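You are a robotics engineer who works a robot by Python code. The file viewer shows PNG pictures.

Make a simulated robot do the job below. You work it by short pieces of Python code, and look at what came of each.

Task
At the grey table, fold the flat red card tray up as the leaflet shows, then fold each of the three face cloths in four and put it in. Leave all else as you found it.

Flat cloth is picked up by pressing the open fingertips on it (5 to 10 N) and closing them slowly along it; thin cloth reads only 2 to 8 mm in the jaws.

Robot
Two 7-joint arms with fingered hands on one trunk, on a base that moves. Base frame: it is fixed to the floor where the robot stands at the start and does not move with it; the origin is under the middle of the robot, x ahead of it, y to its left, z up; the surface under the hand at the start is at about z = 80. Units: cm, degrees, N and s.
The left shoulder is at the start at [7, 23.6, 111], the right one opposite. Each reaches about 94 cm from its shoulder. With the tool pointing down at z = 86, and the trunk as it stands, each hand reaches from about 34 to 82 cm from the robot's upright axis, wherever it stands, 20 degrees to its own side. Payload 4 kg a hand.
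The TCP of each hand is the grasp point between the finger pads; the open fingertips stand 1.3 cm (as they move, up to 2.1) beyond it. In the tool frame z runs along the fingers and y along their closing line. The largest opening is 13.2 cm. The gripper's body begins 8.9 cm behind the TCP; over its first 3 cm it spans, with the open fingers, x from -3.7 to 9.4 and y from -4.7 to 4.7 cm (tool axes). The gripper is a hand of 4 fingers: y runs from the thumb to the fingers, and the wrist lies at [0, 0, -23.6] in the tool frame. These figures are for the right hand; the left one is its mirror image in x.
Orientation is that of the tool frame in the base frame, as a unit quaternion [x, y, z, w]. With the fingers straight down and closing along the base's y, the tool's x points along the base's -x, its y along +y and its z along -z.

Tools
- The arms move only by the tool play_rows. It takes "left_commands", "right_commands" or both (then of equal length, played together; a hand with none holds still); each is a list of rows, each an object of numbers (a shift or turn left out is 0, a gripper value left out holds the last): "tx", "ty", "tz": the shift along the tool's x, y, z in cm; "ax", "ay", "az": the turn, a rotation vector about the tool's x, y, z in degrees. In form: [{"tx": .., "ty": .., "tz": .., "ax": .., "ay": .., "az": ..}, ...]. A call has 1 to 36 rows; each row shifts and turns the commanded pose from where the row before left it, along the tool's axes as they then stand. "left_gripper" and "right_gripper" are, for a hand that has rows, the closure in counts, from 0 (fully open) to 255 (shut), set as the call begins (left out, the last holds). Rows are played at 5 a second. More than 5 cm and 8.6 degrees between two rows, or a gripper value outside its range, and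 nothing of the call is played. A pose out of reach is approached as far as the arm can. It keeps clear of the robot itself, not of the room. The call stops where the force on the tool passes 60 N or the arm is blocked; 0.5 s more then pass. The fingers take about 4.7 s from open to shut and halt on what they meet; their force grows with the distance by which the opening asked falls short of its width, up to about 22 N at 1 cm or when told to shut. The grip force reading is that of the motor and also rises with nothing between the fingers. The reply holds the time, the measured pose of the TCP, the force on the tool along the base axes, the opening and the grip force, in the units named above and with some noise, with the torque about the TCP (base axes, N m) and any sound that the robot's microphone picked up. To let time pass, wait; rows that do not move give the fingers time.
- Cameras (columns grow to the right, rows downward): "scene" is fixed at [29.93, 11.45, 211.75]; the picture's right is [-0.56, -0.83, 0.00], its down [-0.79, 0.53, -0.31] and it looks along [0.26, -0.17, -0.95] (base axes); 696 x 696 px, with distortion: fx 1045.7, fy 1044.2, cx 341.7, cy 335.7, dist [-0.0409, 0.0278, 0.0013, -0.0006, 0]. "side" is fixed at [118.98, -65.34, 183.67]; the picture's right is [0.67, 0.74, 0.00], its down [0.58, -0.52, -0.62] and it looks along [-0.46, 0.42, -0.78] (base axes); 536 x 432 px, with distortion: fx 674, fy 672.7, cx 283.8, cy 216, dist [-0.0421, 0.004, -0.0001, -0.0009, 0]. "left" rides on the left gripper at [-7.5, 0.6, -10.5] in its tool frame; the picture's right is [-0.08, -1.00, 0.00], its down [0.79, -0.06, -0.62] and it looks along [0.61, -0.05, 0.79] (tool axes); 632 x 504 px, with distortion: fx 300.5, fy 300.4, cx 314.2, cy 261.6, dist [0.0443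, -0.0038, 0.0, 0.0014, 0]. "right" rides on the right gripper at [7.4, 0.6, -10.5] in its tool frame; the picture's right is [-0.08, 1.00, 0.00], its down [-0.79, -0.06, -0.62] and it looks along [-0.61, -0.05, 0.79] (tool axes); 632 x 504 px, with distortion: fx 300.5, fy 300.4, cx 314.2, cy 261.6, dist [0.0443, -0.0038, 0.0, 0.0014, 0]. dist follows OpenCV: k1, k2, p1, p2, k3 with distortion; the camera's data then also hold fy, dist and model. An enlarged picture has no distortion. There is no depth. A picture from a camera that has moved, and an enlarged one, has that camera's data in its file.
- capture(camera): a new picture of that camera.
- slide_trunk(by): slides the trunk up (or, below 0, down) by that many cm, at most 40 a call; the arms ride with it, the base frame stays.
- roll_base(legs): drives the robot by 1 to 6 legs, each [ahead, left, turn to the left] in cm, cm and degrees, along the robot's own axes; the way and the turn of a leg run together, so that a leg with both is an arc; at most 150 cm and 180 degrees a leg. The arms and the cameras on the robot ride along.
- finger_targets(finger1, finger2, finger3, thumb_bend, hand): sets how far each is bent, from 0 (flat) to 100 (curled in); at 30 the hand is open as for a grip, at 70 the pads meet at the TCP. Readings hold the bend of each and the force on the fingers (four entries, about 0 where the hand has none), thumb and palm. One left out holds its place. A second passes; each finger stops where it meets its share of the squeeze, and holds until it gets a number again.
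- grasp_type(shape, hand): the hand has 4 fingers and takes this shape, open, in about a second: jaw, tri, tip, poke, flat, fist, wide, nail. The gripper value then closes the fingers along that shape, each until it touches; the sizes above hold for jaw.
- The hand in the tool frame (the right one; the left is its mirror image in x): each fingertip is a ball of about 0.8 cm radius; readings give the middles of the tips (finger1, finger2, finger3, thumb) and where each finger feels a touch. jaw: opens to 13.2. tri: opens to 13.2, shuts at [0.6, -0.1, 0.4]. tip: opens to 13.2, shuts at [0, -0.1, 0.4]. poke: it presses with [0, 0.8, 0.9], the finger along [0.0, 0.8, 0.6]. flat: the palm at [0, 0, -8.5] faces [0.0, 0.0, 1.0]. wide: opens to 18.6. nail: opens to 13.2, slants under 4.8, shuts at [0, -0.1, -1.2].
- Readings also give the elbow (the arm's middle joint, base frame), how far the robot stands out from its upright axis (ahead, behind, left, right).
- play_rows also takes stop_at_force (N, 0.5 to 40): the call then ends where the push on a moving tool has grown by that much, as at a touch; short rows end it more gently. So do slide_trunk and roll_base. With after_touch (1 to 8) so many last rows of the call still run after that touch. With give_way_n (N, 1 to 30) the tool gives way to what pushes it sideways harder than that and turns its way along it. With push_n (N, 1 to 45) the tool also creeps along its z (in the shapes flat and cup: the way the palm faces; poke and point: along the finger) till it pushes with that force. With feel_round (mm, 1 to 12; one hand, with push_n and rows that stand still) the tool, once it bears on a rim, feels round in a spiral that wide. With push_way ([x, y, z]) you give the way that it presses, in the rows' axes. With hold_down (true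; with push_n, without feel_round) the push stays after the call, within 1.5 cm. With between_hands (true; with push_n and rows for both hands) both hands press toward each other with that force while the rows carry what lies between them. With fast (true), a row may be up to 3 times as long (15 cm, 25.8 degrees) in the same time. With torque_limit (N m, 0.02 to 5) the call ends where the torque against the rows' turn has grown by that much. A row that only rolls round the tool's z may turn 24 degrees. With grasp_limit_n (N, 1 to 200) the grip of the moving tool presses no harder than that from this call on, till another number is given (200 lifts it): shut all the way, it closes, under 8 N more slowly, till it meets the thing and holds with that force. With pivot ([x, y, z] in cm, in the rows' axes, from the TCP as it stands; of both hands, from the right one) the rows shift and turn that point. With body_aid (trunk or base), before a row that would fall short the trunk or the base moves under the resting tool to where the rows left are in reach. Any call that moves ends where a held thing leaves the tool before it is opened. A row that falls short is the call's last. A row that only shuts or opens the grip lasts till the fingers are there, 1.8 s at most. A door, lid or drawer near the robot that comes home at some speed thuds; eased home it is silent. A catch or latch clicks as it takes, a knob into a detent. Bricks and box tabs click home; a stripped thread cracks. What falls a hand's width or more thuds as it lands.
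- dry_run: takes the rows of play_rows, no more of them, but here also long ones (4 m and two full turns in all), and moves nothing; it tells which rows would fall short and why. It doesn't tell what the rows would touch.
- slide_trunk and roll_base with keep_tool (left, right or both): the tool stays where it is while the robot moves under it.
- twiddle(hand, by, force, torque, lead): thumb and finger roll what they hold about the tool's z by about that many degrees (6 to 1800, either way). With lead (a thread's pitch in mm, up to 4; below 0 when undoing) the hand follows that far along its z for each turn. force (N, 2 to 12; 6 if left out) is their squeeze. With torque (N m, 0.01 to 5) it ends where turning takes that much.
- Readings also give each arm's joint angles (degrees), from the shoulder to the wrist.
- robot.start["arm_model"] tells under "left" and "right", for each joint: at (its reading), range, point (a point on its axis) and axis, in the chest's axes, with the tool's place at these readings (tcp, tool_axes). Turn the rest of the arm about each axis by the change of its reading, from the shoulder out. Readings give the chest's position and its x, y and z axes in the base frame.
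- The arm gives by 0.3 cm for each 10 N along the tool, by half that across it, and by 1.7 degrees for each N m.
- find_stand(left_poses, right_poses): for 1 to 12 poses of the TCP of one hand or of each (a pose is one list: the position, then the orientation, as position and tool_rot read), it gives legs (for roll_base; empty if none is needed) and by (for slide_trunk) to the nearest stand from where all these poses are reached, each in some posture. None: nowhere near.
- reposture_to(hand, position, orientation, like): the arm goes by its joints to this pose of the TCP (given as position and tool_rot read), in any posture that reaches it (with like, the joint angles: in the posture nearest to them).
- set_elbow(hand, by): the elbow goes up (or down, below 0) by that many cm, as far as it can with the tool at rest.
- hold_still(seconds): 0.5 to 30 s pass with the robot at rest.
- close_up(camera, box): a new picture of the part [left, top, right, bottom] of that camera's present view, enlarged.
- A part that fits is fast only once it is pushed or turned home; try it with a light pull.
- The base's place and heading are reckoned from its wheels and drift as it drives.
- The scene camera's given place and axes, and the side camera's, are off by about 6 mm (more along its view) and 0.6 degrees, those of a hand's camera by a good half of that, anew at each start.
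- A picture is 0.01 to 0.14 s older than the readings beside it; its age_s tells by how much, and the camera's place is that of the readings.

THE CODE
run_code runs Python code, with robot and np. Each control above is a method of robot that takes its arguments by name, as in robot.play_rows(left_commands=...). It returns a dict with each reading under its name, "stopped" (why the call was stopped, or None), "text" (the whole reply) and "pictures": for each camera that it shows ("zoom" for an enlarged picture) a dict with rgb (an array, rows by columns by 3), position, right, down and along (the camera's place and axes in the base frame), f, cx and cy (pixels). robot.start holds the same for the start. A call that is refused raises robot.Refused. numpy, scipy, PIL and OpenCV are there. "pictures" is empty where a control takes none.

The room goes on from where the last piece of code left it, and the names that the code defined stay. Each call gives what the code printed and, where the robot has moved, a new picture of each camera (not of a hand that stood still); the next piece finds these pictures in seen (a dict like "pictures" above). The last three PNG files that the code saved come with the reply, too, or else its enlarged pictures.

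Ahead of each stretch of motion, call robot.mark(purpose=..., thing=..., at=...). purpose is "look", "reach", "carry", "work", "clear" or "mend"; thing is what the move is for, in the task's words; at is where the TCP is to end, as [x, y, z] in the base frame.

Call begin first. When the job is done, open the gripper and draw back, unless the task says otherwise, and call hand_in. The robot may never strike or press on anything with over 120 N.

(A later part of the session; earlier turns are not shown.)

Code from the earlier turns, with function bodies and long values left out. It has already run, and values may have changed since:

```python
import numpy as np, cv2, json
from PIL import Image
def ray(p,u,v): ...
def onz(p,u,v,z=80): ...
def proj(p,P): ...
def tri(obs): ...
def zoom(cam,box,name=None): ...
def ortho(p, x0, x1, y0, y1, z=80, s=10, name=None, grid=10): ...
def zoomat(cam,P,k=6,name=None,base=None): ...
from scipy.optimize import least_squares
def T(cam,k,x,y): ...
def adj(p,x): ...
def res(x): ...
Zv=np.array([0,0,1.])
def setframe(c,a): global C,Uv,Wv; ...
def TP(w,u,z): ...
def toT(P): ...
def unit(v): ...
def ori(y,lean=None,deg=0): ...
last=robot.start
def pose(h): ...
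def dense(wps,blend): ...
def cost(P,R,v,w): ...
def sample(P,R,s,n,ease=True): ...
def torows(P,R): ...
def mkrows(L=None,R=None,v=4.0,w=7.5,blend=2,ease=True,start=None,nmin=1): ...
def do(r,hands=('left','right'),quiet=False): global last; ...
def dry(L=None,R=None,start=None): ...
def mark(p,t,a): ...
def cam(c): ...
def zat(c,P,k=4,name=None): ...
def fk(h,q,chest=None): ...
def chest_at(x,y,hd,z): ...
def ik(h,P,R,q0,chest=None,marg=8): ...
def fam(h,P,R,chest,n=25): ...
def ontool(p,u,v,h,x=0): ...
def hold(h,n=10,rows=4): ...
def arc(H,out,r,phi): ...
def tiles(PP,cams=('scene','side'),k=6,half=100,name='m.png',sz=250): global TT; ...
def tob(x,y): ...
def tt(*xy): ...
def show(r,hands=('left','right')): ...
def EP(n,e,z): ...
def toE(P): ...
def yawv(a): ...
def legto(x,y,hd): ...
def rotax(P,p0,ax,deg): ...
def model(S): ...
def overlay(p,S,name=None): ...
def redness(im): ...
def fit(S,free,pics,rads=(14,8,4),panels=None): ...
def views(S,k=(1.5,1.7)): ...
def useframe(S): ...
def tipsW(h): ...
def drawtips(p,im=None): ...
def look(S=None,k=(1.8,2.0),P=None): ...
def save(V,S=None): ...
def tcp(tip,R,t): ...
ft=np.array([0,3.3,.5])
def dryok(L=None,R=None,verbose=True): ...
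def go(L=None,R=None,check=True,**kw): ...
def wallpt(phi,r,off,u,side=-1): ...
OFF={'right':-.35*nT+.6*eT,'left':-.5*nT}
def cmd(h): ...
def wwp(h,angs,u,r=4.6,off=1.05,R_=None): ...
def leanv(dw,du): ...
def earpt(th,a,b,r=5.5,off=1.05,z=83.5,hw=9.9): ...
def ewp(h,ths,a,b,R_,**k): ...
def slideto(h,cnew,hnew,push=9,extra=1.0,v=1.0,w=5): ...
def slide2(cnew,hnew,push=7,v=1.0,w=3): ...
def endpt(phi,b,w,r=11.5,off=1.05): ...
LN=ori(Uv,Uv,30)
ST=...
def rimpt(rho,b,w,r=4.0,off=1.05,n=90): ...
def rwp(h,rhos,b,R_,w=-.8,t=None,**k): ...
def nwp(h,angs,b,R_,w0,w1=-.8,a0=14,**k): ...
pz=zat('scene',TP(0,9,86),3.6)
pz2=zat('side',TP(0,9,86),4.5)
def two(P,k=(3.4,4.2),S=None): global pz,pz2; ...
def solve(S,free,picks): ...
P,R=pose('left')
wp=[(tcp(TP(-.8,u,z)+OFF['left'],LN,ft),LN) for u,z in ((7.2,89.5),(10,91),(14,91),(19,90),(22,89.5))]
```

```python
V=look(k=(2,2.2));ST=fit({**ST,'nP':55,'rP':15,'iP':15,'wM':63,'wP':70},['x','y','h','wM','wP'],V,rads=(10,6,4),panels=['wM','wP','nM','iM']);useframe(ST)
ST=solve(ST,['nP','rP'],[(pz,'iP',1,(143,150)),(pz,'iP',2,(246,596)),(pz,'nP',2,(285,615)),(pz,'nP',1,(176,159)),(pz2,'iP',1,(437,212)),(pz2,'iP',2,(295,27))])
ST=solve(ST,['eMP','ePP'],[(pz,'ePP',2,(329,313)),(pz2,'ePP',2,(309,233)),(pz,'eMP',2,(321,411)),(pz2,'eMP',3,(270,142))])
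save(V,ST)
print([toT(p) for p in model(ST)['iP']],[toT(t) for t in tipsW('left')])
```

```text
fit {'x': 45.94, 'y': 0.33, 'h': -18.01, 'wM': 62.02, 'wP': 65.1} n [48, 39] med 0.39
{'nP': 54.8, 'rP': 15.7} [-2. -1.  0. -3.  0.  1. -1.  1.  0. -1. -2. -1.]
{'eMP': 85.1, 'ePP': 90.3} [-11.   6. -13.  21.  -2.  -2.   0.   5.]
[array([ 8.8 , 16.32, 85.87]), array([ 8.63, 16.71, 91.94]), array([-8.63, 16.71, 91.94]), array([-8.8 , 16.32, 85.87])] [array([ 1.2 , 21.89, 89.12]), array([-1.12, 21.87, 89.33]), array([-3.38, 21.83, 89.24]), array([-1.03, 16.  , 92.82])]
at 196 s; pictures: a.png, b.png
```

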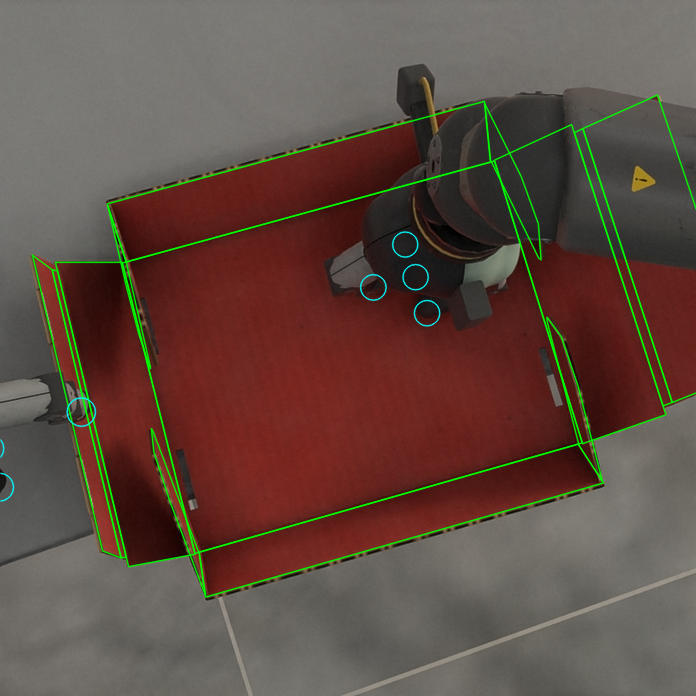

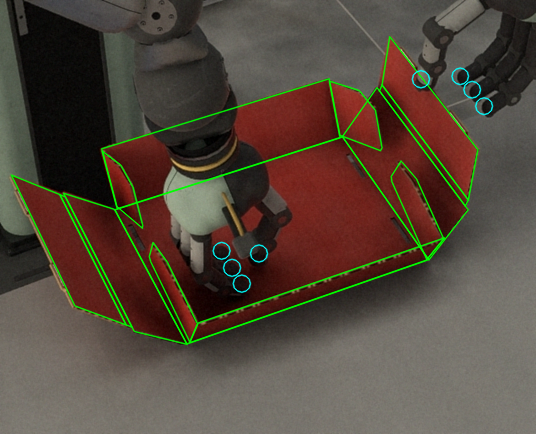

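```python
def F_(h,w,u,z,R_,t=None): return (tcp(TP(w,u,z)+OFF[h],R_,ft if t is None else t),R_)
L1=[F_('left',-3,22,94,LN),F_('left',-16.6,10,92,LN),F_('left',-16.6,8.5,84.6,LN)]
L2=[F_('left',-13.0,8.5,84.6,LN)]
L3=[F_('left',-15.5,8.5,85.5,LN),F_('left',-15,8.5,91,LN),F_('left',16.3,8.5,91,LN),F_('left',16.3,8.5,84.6,LN)]
L4=[F_('left',13.0,8.5,84.6,LN)]
L60=ori(Uv,Uv,58);tb=np.array([0,-3.55,.3])
L5=[F_('left',15.5,8.5,85.5,LN),F_('left',15,14,94.5,LN),F_('left',-.5,21,94,L60,tb),F_('left',-.5,19,91.2,L60,tb)]
ok=dryok(L=L1+L2+L3+L4+L5+[F_('left',-.5,9,91.5,L60,tb)]);print(ok)
mark('mend','near long wall of the red card tray',L2[-1][0])
go(L=L1,v=3,blend=2,quiet=True);go(L=L2,v=.8,tail=4)
mark('mend','far long wall of the red card tray',L4[-1][0])
go(L=L3,v=3.5,blend=1.5,quiet=True)
V=look(k=(2,2.2));ST=fit({**ST,'wM':74},['x','y','h','wM'],V,rads=(14,8,4),panels=['wM','nM','iM','iP']);save(V,ST)
```

```text
True
t 200.8 stopped None
left T [-13.4    5.58  86.73] F(wuz) [-1.52 -0.18  0.6 ] open 5.04 ff [1.3, 0.1, 0.0, 0.0, 0.0, 0.1] touch [[-3.14, 4.79, -1.98], None, None, None] q [ 101   48 -111  126  -47    6 -105]
fit {'x': 45.9, 'y': 0.31, 'h': -17.94, 'wM': 76.28} n [47, 68] med 0.44
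at 204 s; pictures: scene, left, side, a.png, b.png
```

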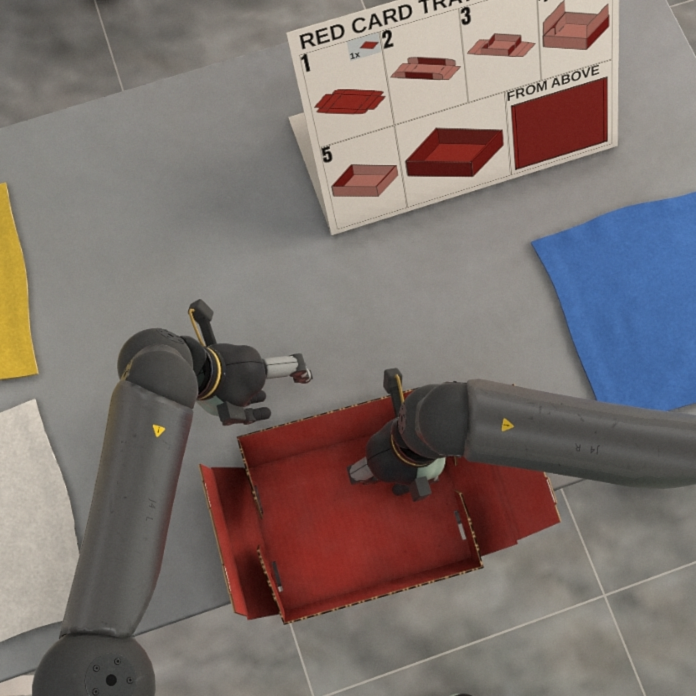

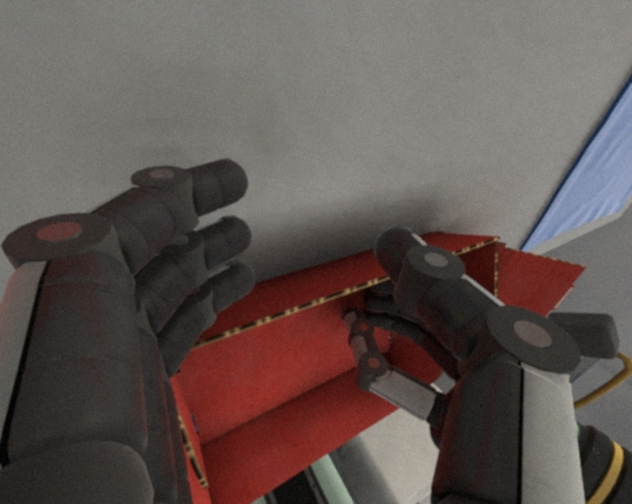

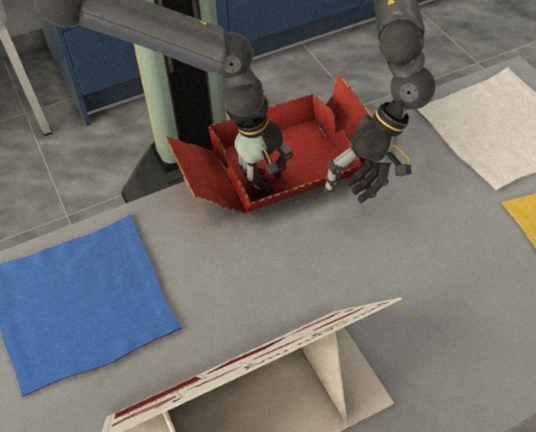

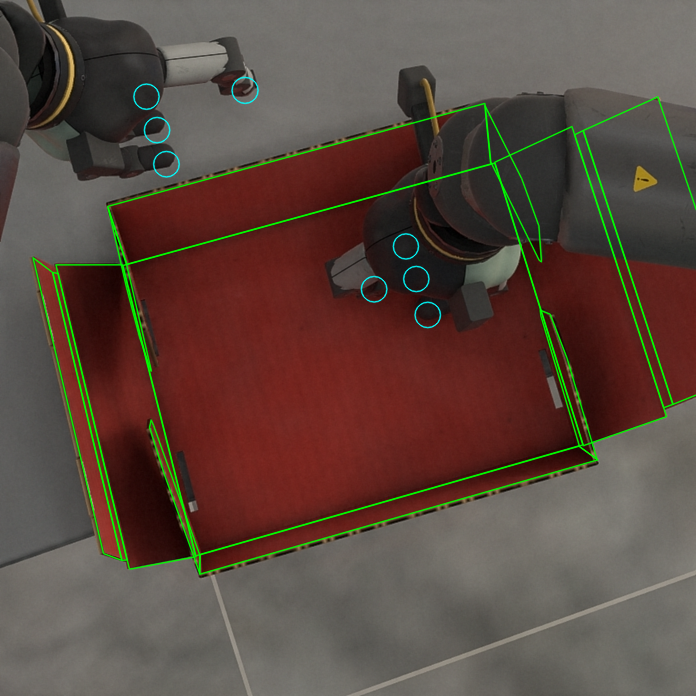

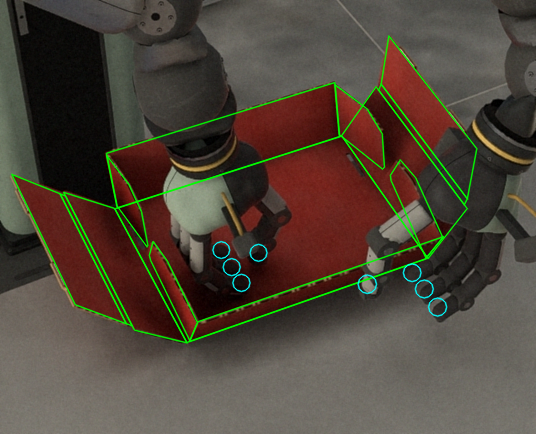

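```python
print(last['clock']); show(last)
mark('mend','far long wall of the red card tray',L4[-1][0])
go(L=L4,v=.8,tail=4)
mark('reach','left inner wall of the red card tray',L5[-1][0])
go(L=L5,v=3,w=6,blend=1.5)
V=look(k=(2,2.2));ST=fit({**ST,'wP':79},['x','y','h','wM','wP'],V,rads=(14,8,4),panels=['wM','wP','nM','iM']);useframe(ST);save(V,ST)
print([toT(t) for t in tipsW('left')])
```

```text
204.3
t 204.3 stopped None
left T [16.04  5.4  86.7 ] F(wuz) [ 0.48  0.15 -0.1 ] open 5.02 ff [0.0, 0.1, 0.0, 0.0, 0.0, 0.0] touch [[-3.14, 4.79, -1.98], None, None, None] q [  97   11 -121   47  -46   48 -129]
right T [ 3.19 -4.16 81.61] F(wuz) [-1.2   0.14 23.3 ] open 1.02 ff [4.2, 6.2, 12.5, 0.0, 0.0, 0.0] touch [[2.19, 1.1, 1.4], [-0.06, 1.22, 1.36], [-2.38, 1.07, 1.35], None] q [ 101   19 -117   87  -56   15 -107]
t 207.3 stopped None
left T [12.57  5.62 86.72] F(wuz) [ 0.98 -0.42  0.4 ] open 5.02 ff [0.0, 0.1, 0.6, 0.1, 0.0, 0.0] touch [None, None, [3.14, 4.9, -2.19], None] q [  98   19 -116   62  -48   38 -126]
t 211.1 stopped None
left T [-0.9  20.98 88.31] F(wuz) [ 0.25 -0.13  0.3 ] open 4.98 ff [0.1, 0.1, 0.0, 0.0, 0.0, 0.0] touch None q [  91   60 -110   88  -36   51 -138]
fit {'x': 45.94, 'y': 0.34, 'h': -17.97, 'wM': 75.95, 'wP': 82.58} n [27, 38] med 0.42
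[array([ 1.37, 22.27, 85.29]), array([-0.9 , 22.33, 85.28]), array([-3.23, 22.2 , 85.18]), array([-0.85, 18.74, 91.09])]
at 211 s; pictures: scene, left, side, a.png, b.png
```

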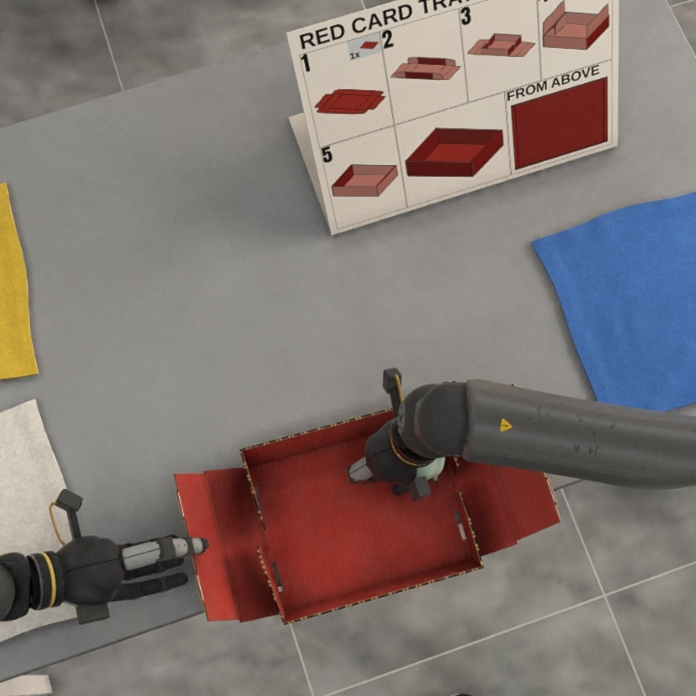

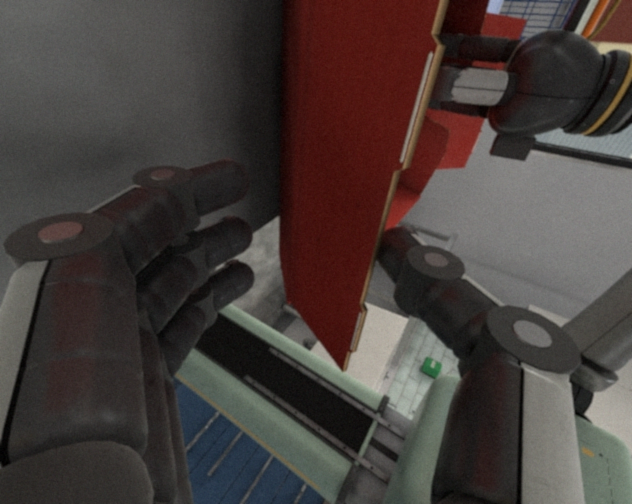

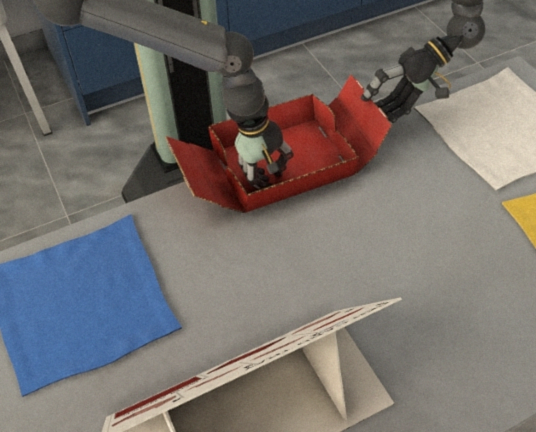

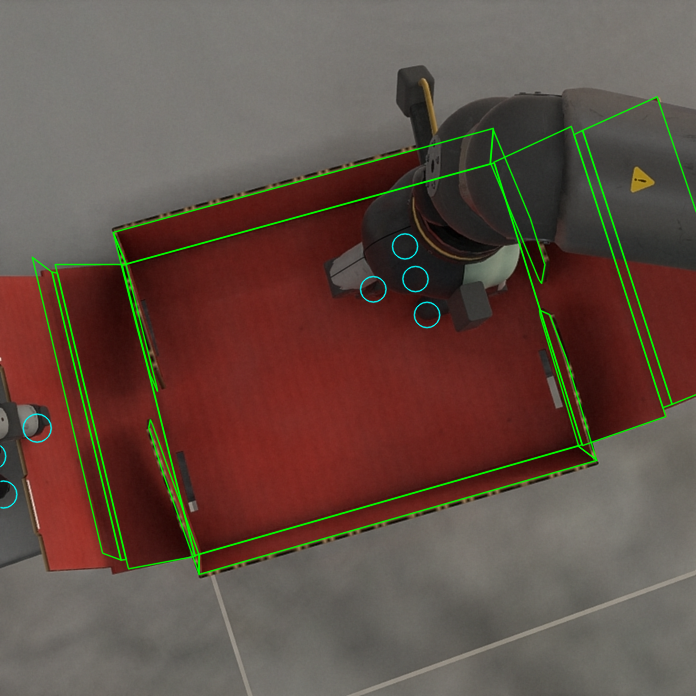

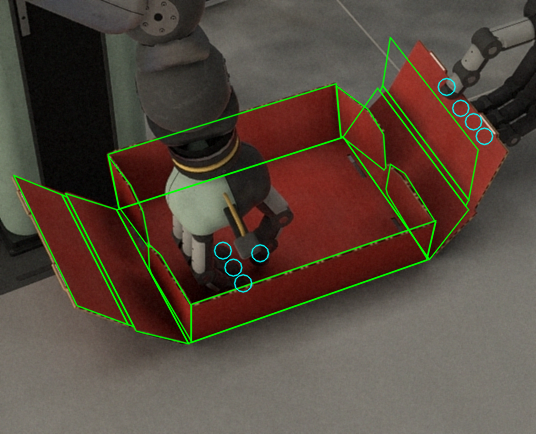

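```python
two(TP(0,15,86),k=(3,3.6))
ps_=cam('scene');pd_=cam('side')
ST=solve({**ST,'nP':42,'rP':12},['nP','rP'],[(ps_,'iP',1,(176,474)),(ps_,'iP',2,(207,620)),(ps_,'nP',2,(239,621)),(pd_,'iP',1,(391,127)),(pd_,'iP',2,(353,76))])
print([toT(p) for p in model(ST)['iP']])
Image.fromarray(drawtips(pz,overlay(pz,ST))).save('a.png');Image.fromarray(drawtips(pz2,overlay(pz2,ST))).save('b.png')
```

```text
{'nP': 39.8, 'rP': 14.2} [-2.  0.  1.  1. -0.  2.  0. -2. -2. -1.]
[array([ 8.8 , 17.72, 84.65]), array([ 8.63, 19.98, 90.29]), array([-8.63, 19.98, 90.29]), array([-8.8 , 17.72, 84.65])]
at 211 s; pictures: a.png, b.png
```

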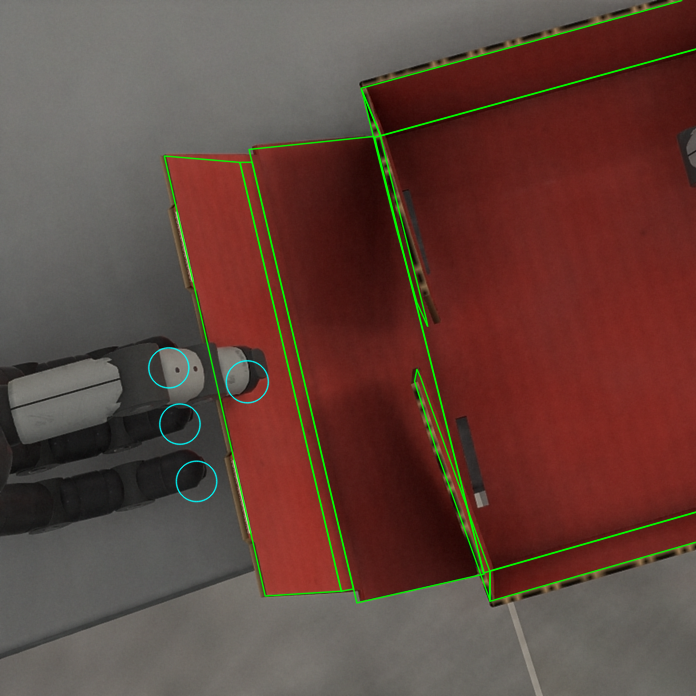

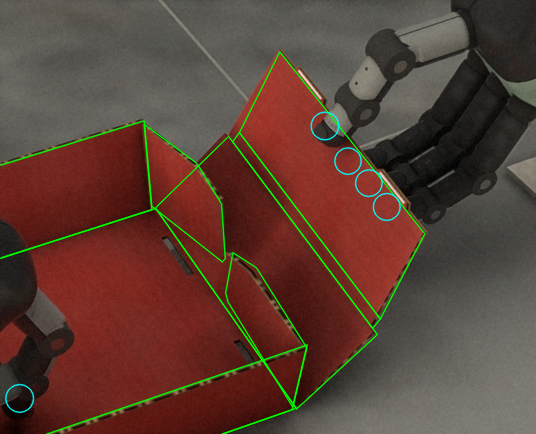

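```python
def roll_wp(h,b,states,w=-.3,uf=13.8,lmax=58,sep=6.85,off=1.05):
    out=[]
    for n,rho,r in states:
        T_=rimpt(rho,b,w,r=r,off=off,n=n);ut=abs(toT(T_)[1])
        lean=min(lmax,np.degrees(np.arccos(np.clip((uf-ut)/sep,-1,1)))-1.7)
        R_=ori(b*Uv,b*Uv,lean);out.append((tcp(T_+OFF[h],R_,tb),R_))
    return out
mark('reach','left inner wall of the red card tray',F_('left',-.3,21.6,89.2,L60,tb)[0])
go(L=[F_('left',-.4,19.3,92.1,L60,tb),F_('left',-.3,22,92,L60,tb),F_('left',-.3,21.8,89.0,L60,tb)],v=1.4,blend=.7,quiet=True)
wp=roll_wp('left',1,[(40,30,5),(52,34,5),(65,38,5),(77,42,5),(85,47,5),(87,58,4.8),(87,72,4.5)])
mark('work','left inner wall of the red card tray',wp[-1][0])
go(L=wp,v=1.0,w=4,blend=.5,tail=2)
print([toT(t) for t in tipsW('left')])
two(TP(0,10,86))
```

```text
t 218.1 stopped None
left T [-0.67 11.19 87.68] F(wuz) [0.54 0.91 3.  ] open 5.09 ff [0.0, 0.1, 0.0, 0.0, 2.6, 0.1] touch [None, None, None, [0.27, -3.99, 1.38]] q [  98   48 -110  100  -45   26 -124]
[array([ 1.61, 13.45, 85.31]), array([-0.66, 13.51, 85.3 ]), array([-2.99, 13.43, 85.14]), array([-0.67,  8.09, 89.55])]
at 218 s; pictures: scene, left, side, a.png, b.png
```

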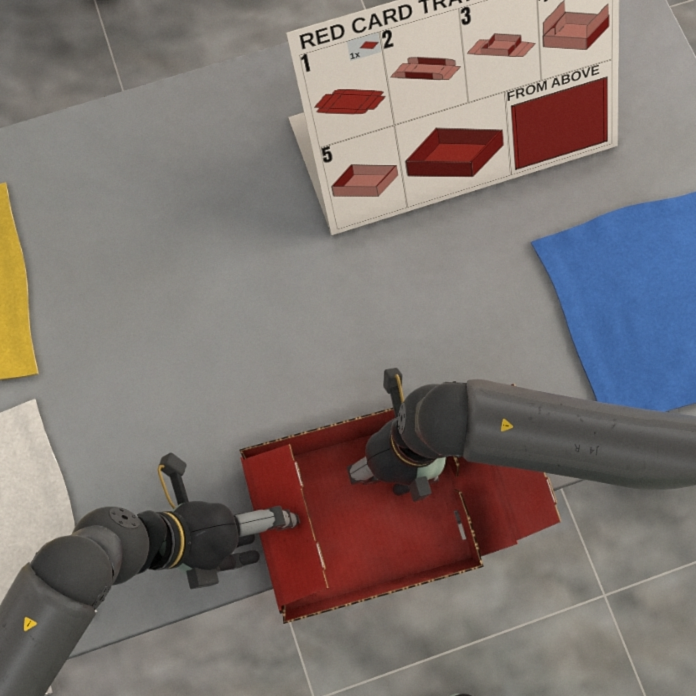

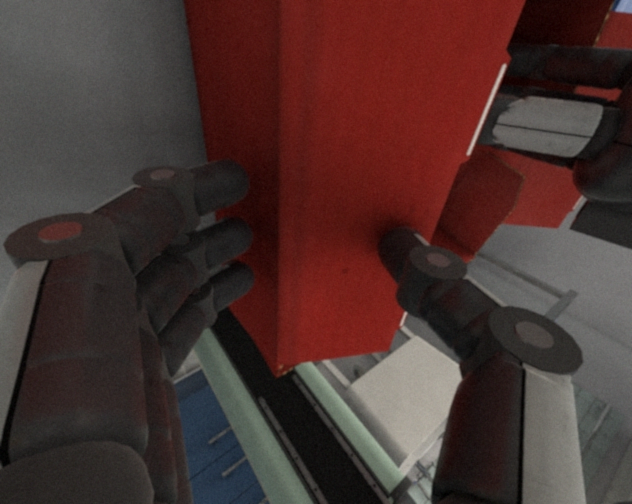

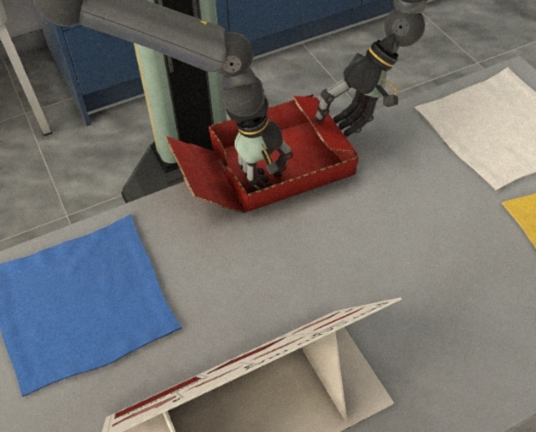

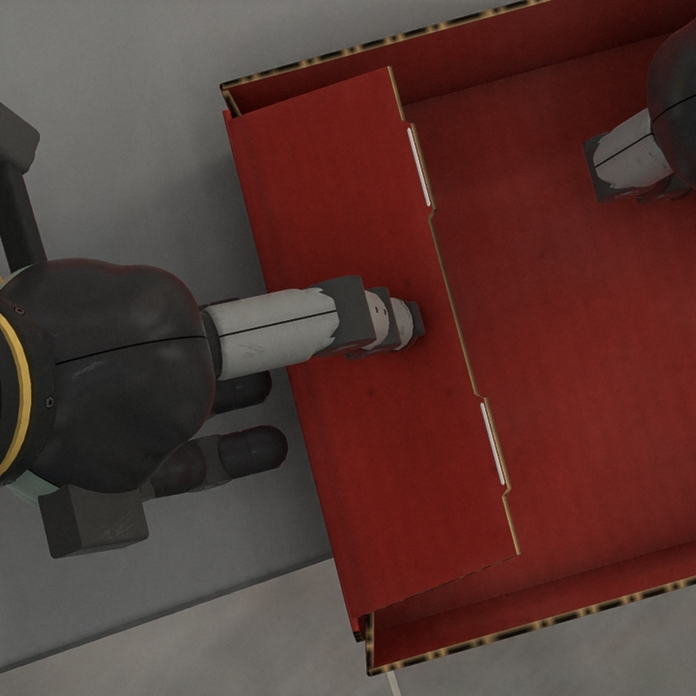

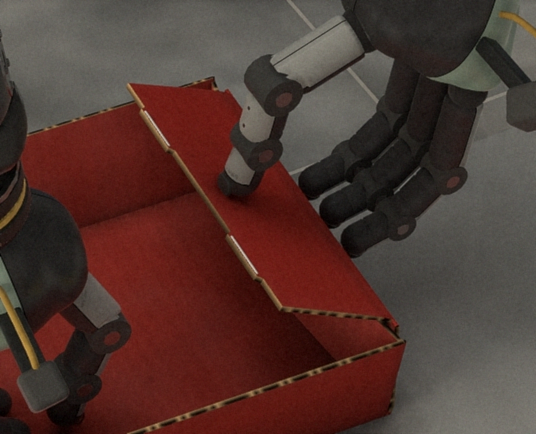

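```python
S2=solve({**ST,'nP':92,'rP':33},['nP','rP'],[(pz,'iP',1,(391,67)),(pz,'iP',2,(520,553)),(pz,'nP',2,(361,632)),(pz2,'iP',1,(282,310)),(pz2,'iP',2,(128,85))])
wp=roll_wp('left',1,[(88,84,4.3),(88,96,4.2),(89,108,4.1),(89,122,4.0)],uf=13.7)
mark('work','left inner wall of the red card tray',wp[-1][0])
go(L=wp,v=.6,w=3,blend=.4,ease=False,tail=2)
print([toT(t) for t in tipsW('left')])
two(TP(0,10,86))
```

```text
{'nP': 93.3, 'rP': 31.4} [-1. -1. -0.  0. -2. -3. -2. -1. -2.  0.]
t 220.4 stopped None
left T [-0.6  10.79 84.81] F(wuz) [-2.34  3.34 19.4 ] open 5.17 ff [0.0, 0.0, 0.0, 0.0, 18.0, 0.0] touch [None, None, None, [-0.03, -3.16, 0.82]] q [  97   44 -111   98  -47   21 -123]
[array([ 1.67, 13.3 , 82.69]), array([-0.6 , 13.35, 82.69]), array([-2.93, 13.27, 82.51]), array([-0.63,  7.46, 86.51])]
at 221 s; pictures: scene, left, side, a.png, b.png
```

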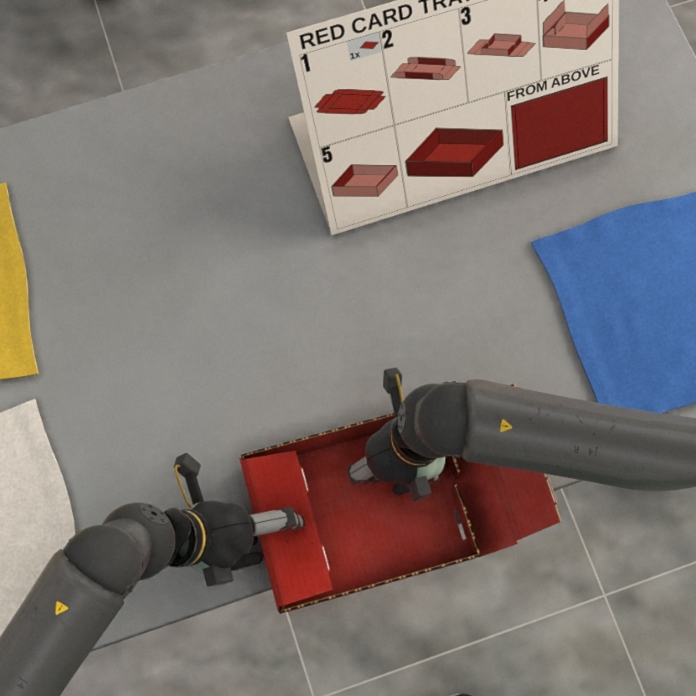

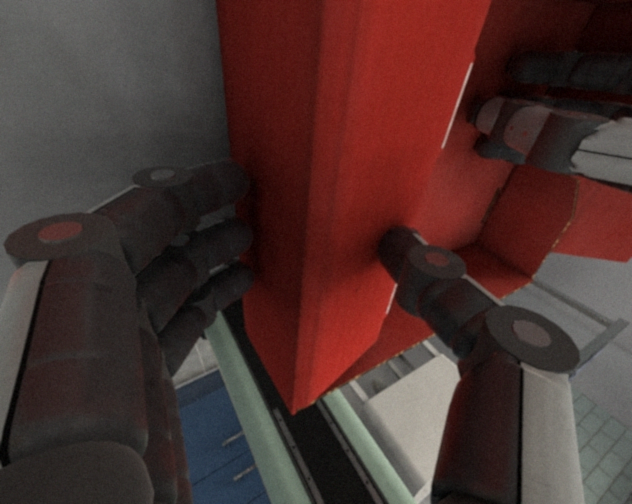

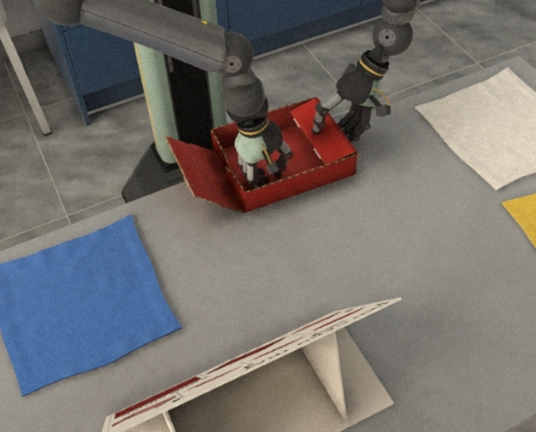

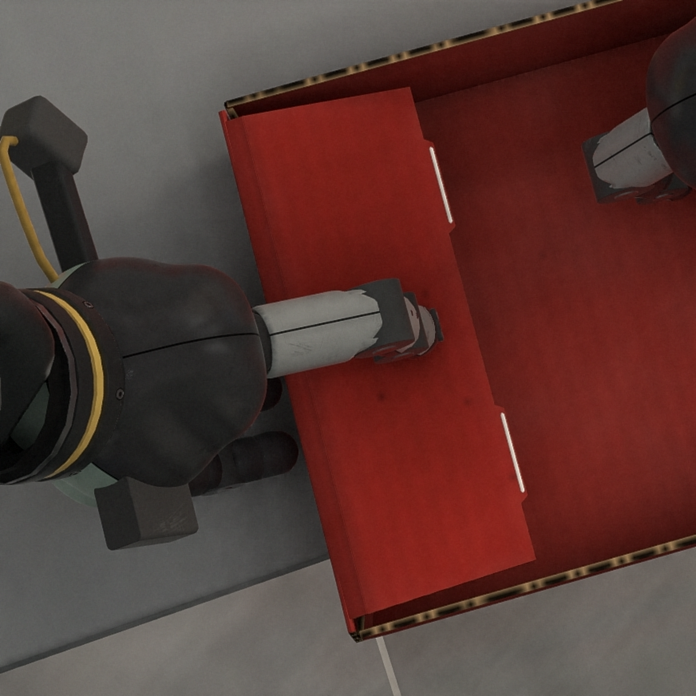

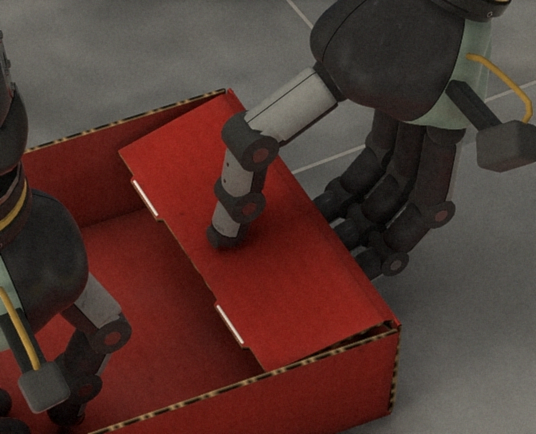

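```python
wp=roll_wp('left',1,[(88,98,4.1),(84,80,3.9),(80,62,3.7),(80,52,3.6)],uf=14.4)
mark('mend','left inner wall of the red card tray',wp[-1][0])
go(L=wp,v=.7,w=4,blend=.4,tail=2,start={'left':cmd('left')})
print([toT(t) for t in tipsW('left')])
two(TP(0,10,86))
```

```text
t 224.7 stopped None
left T [-0.82 13.65 87.2 ] F(wuz) [0.19 0.06 0.8 ] open 4.94 ff [0.0, 0.0, 0.0, 0.0, 1.0, 0.1] touch [None, None, None, [-0.13, -3.48, 1.41]] q [  86   56 -106   94  -33   41 -131]
[array([ 1.4 , 15.03, 84.18]), array([-0.87, 15.07, 84.2 ]), array([-3.2 , 14.93, 84.11]), array([-0.71, 11.32, 89.98])]
at 225 s; pictures: scene, left, side, a.png, b.png
```

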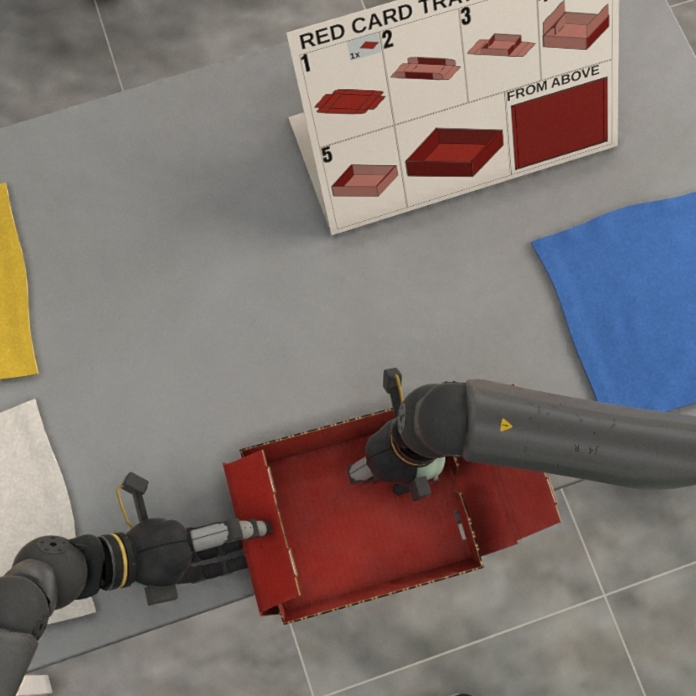

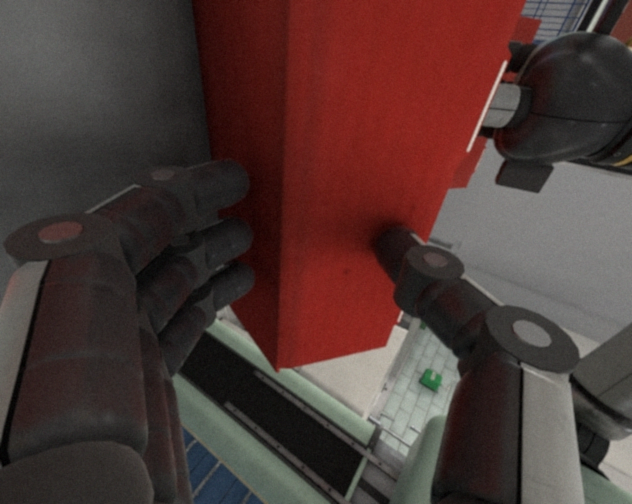

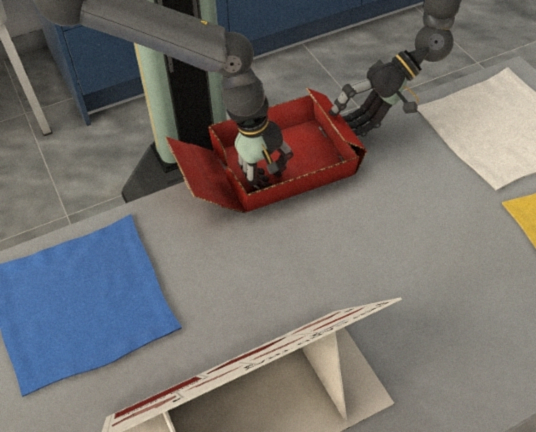

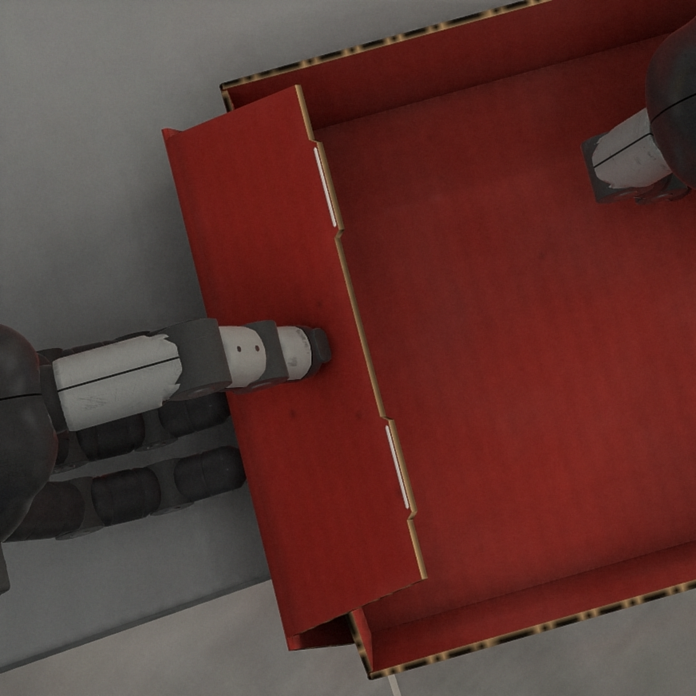

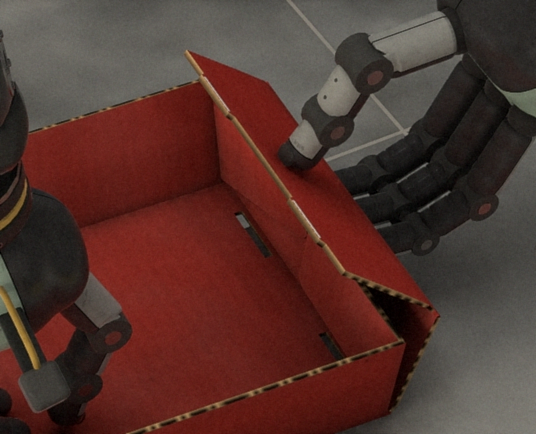

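```python
S2=solve({**ST,'nP':75,'rP':30},['nP','rP'],[(pz,'iP',1,(301,85)),(pz,'iP',2,(428,577)),(pz,'nP',2,(298,648)),(pz,'nP',1,(169,131)),(pz2,'iP',1,(343,275)),(pz2,'iP',2,(186,52))])
m=model(S2)['iP'];a,b=toT(m[0])[1:],toT(m[1])[1:];print(a,b)
th=toT(tipsW('left')[3]-OFF['left'])[1:];d=unit(b-a);print('thumb r,off',(th-a)@d,np.cross(d,th-a))
X,e=tri([(pz,303,353),(pz2,297,152)]);print(toT(X),e,toT(tipsW('left')[3]))
```

```text
{'nP': 72.8, 'rP': 35.0} [-1. -1. -1. -0. -2. -0. -1. -4. -2. -2. -3.  0.]
[14.06 86.76] [ 9.21 90.43]
thumb r,off 3.876973004423225 -1.104986984106252
[-0.27 11.43 89.77] [0.01825365897763489, 0.018253658977631225] [-0.71 11.32 89.98]
at 225 s; pictures: none, as the robot has not moved
```

```python
OFF['left']=-.42*Wv-.15*Uv+.15*Zv
wp=roll_wp('left',1,[(77,73,3.8),(81,80,3.7),(82,92,3.7),(83,104,3.7),(84,116,3.7),(85,130,3.7)],uf=14.1)
mark('work','left inner wall of the red card tray',wp[-1][0])
go(L=wp,v=.5,w=3,blend=.4,ease=False,stop_at_force=9)
print([toT(t) for t in tipsW('left')])
two(TP(0,10,86))
```

```text
t 227.6 stopped None
left T [-0.67 11.38 84.08] F(wuz) [ 0.21 -1.61  6.9 ] open 5.04 ff [0.0, 0.1, 0.1, 0.0, 6.9, 0.1] touch [None, None, None, [0.0, -3.03, 0.84]] q [  94   46 -111   97  -43   24 -126]
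[array([ 1.63, 13.68, 81.76]), array([-0.64, 13.75, 81.75]), array([-2.97, 13.68, 81.59]), array([-0.74,  8.22, 85.91])]
at 228 s; pictures: scene, left, side, a.png, b.png
```

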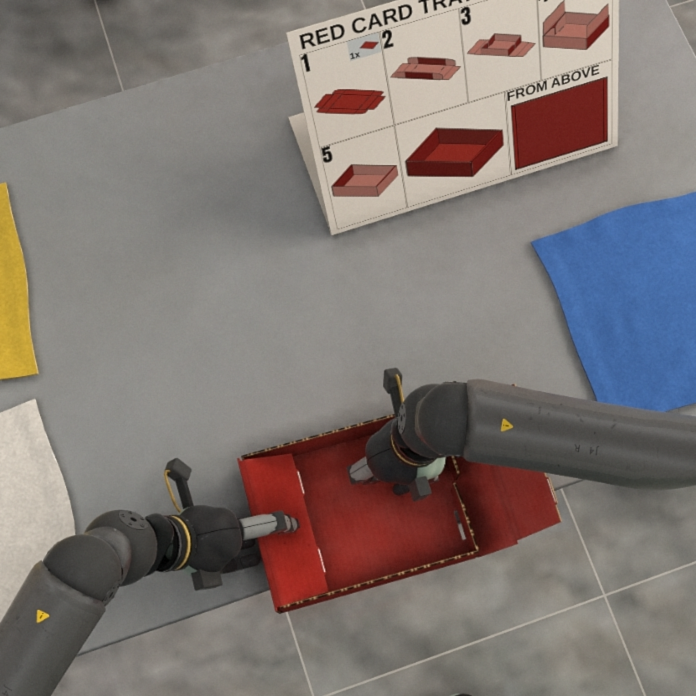

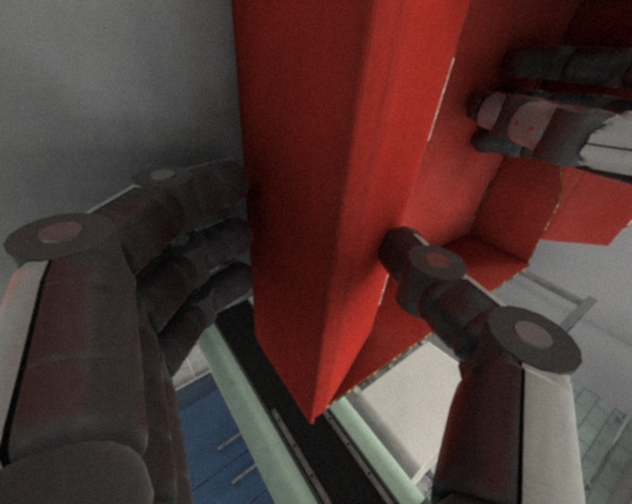

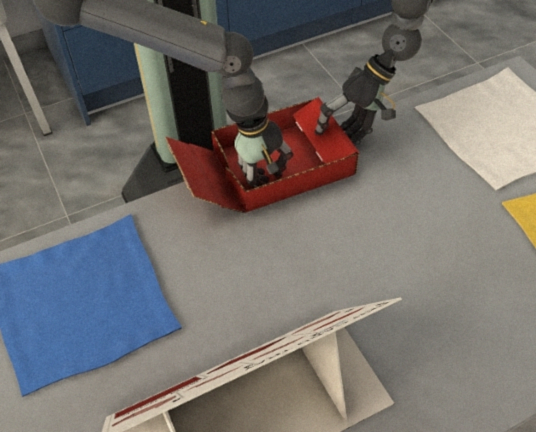

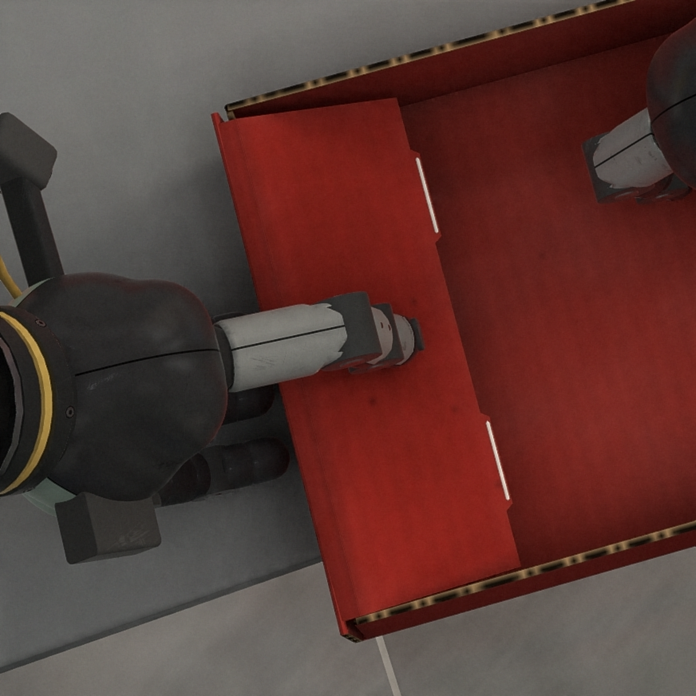

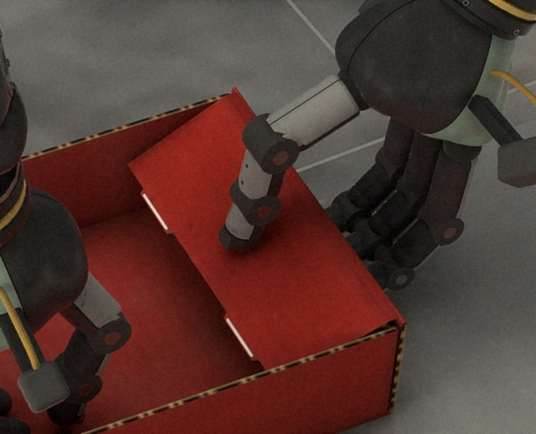

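```python
S2=solve({**ST,'nP':85,'rP':60,'wP':90,'wM':92},['nP','rP','wM','wP'],[(pz,'iP',1,(398,99)),(pz,'nP',1,(218,115)),(pz2,'iP',2,(128,163)),(pz,'wM',1,(357,621)),(pz,'wP',1,(229,108)),(pz2,'wP',1,(400,323))])
z=zat('side',TP(0,11,84),6,'a.png');z=zat('scene',TP(-8,11,86),6,'b.png');z=zat('right',TP(0,10,83),2.5,'c.png')
```

```text
{'nP': 90.7, 'rP': 57.2, 'wM': 92.1, 'wP': 89.3} [-4. -2.  2. -4. -0. -1. -3.  1. -3.  2. -4.  4.]
at 228 s; pictures: a.png, b.png, c.png
```

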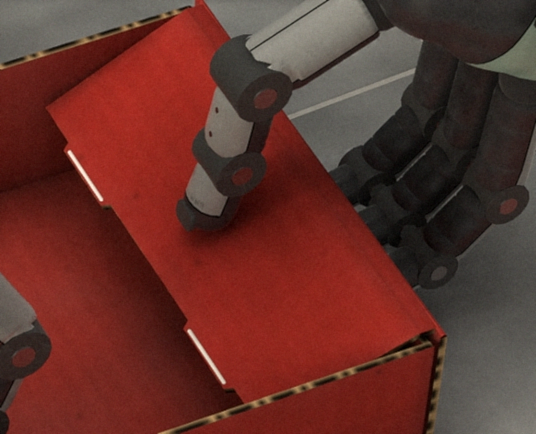

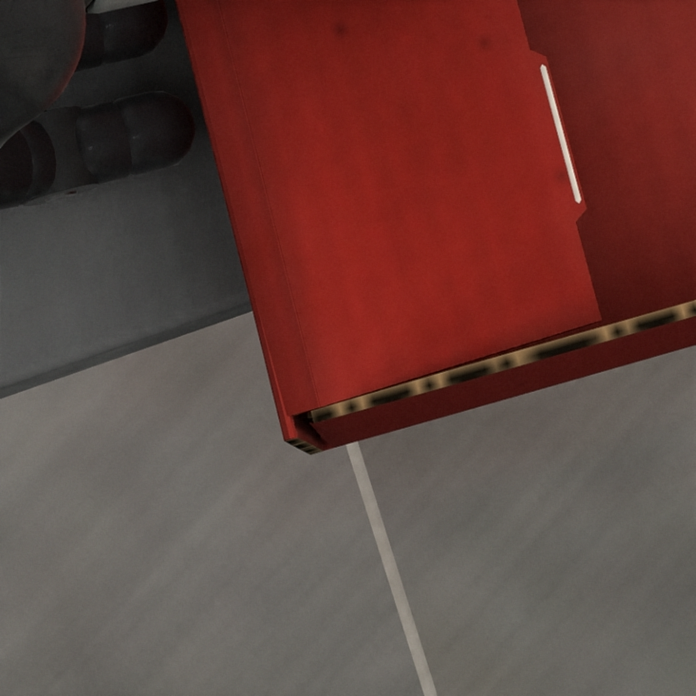

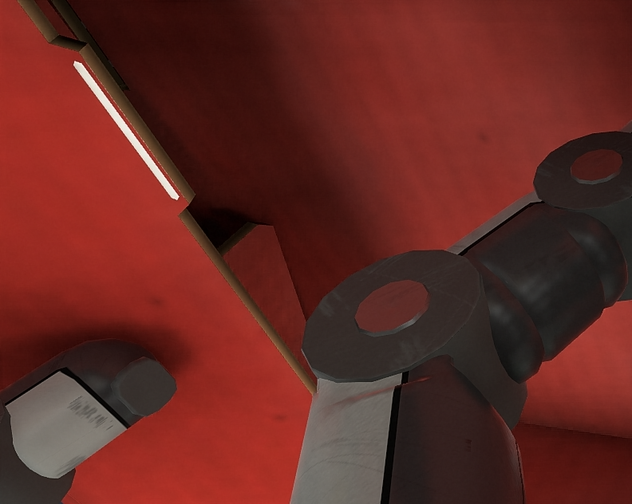

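```python
for uv in [(272,226),(255,224),(303,320),(128,88),(80,28)]: print(uv,toT(onz(z,*uv,80.05)-OFF['right']))
print(last['left_touch'],last['left_force'])
```

```text
(272, 226) [-1.39  9.84 80.05]
(255, 224) [-1.38 10.38 80.05]
(303, 320) [-5.36 11.   80.05]
(128, 88) [ 2.83 11.48 80.05]
(80, 28) [ 4.4  11.65 80.05]
[None, None, None, [0.0, -3.03, 0.84]] [-0.3, -1.6, 6.9]
at 228 s; pictures: none, as the robot has not moved
```

```python
def pinch_wp(h,b,n,rho,r,uf,zf,w=-.3):
    T_=toT(rimpt(rho,b,w,r=r,off=1.05,n=n));du=uf-abs(T_[1]);dz=T_[2]-zf
    sep=np.hypot(du,dz);lean=np.degrees(np.arctan2(dz,du));R_=ori(b*Uv,b*Uv,lean)
    P=tcp(TP(*T_)+OFF[h],R_,np.array([0,-sep/2-.1,.38]))
    return (P,R_),sep-1.75
def cnt(o): return int(np.clip(round(255*(1-o/13.2)),0,255))
wp,o=pinch_wp('left',1,88,138,3.7,13.65,82.2);print(o)
mark('work','left inner wall of the red card tray',wp[0])
go(L=[wp],v=.35,w=2.5,ease=False,left_gripper=cnt(o),stop_at_force=10)
print([toT(t) for t in tipsW('left')])
two(TP(0,10,86));z=zat('right',TP(0,10,83),2.5,'c.png')
```

```text
3.8623602410697657
t 229.0 stopped None
left T [-0.69 11.26 84.31] F(wuz) [-0.22  0.35 14.8 ] open 4.86 ff [0.0, 0.0, 0.0, 0.0, 13.0, 0.0] touch [None, None, None, [-0.05, -2.88, 0.82]] q [  98   42 -112   98  -50   19 -122]
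[array([ 1.64, 13.74, 82.55]), array([-0.71, 13.6 , 82.65]), array([-2.99, 13.62, 82.53]), array([-0.63,  8.01, 85.64])]
at 230 s; pictures: scene, left, side, a.png, b.png, c.png
```

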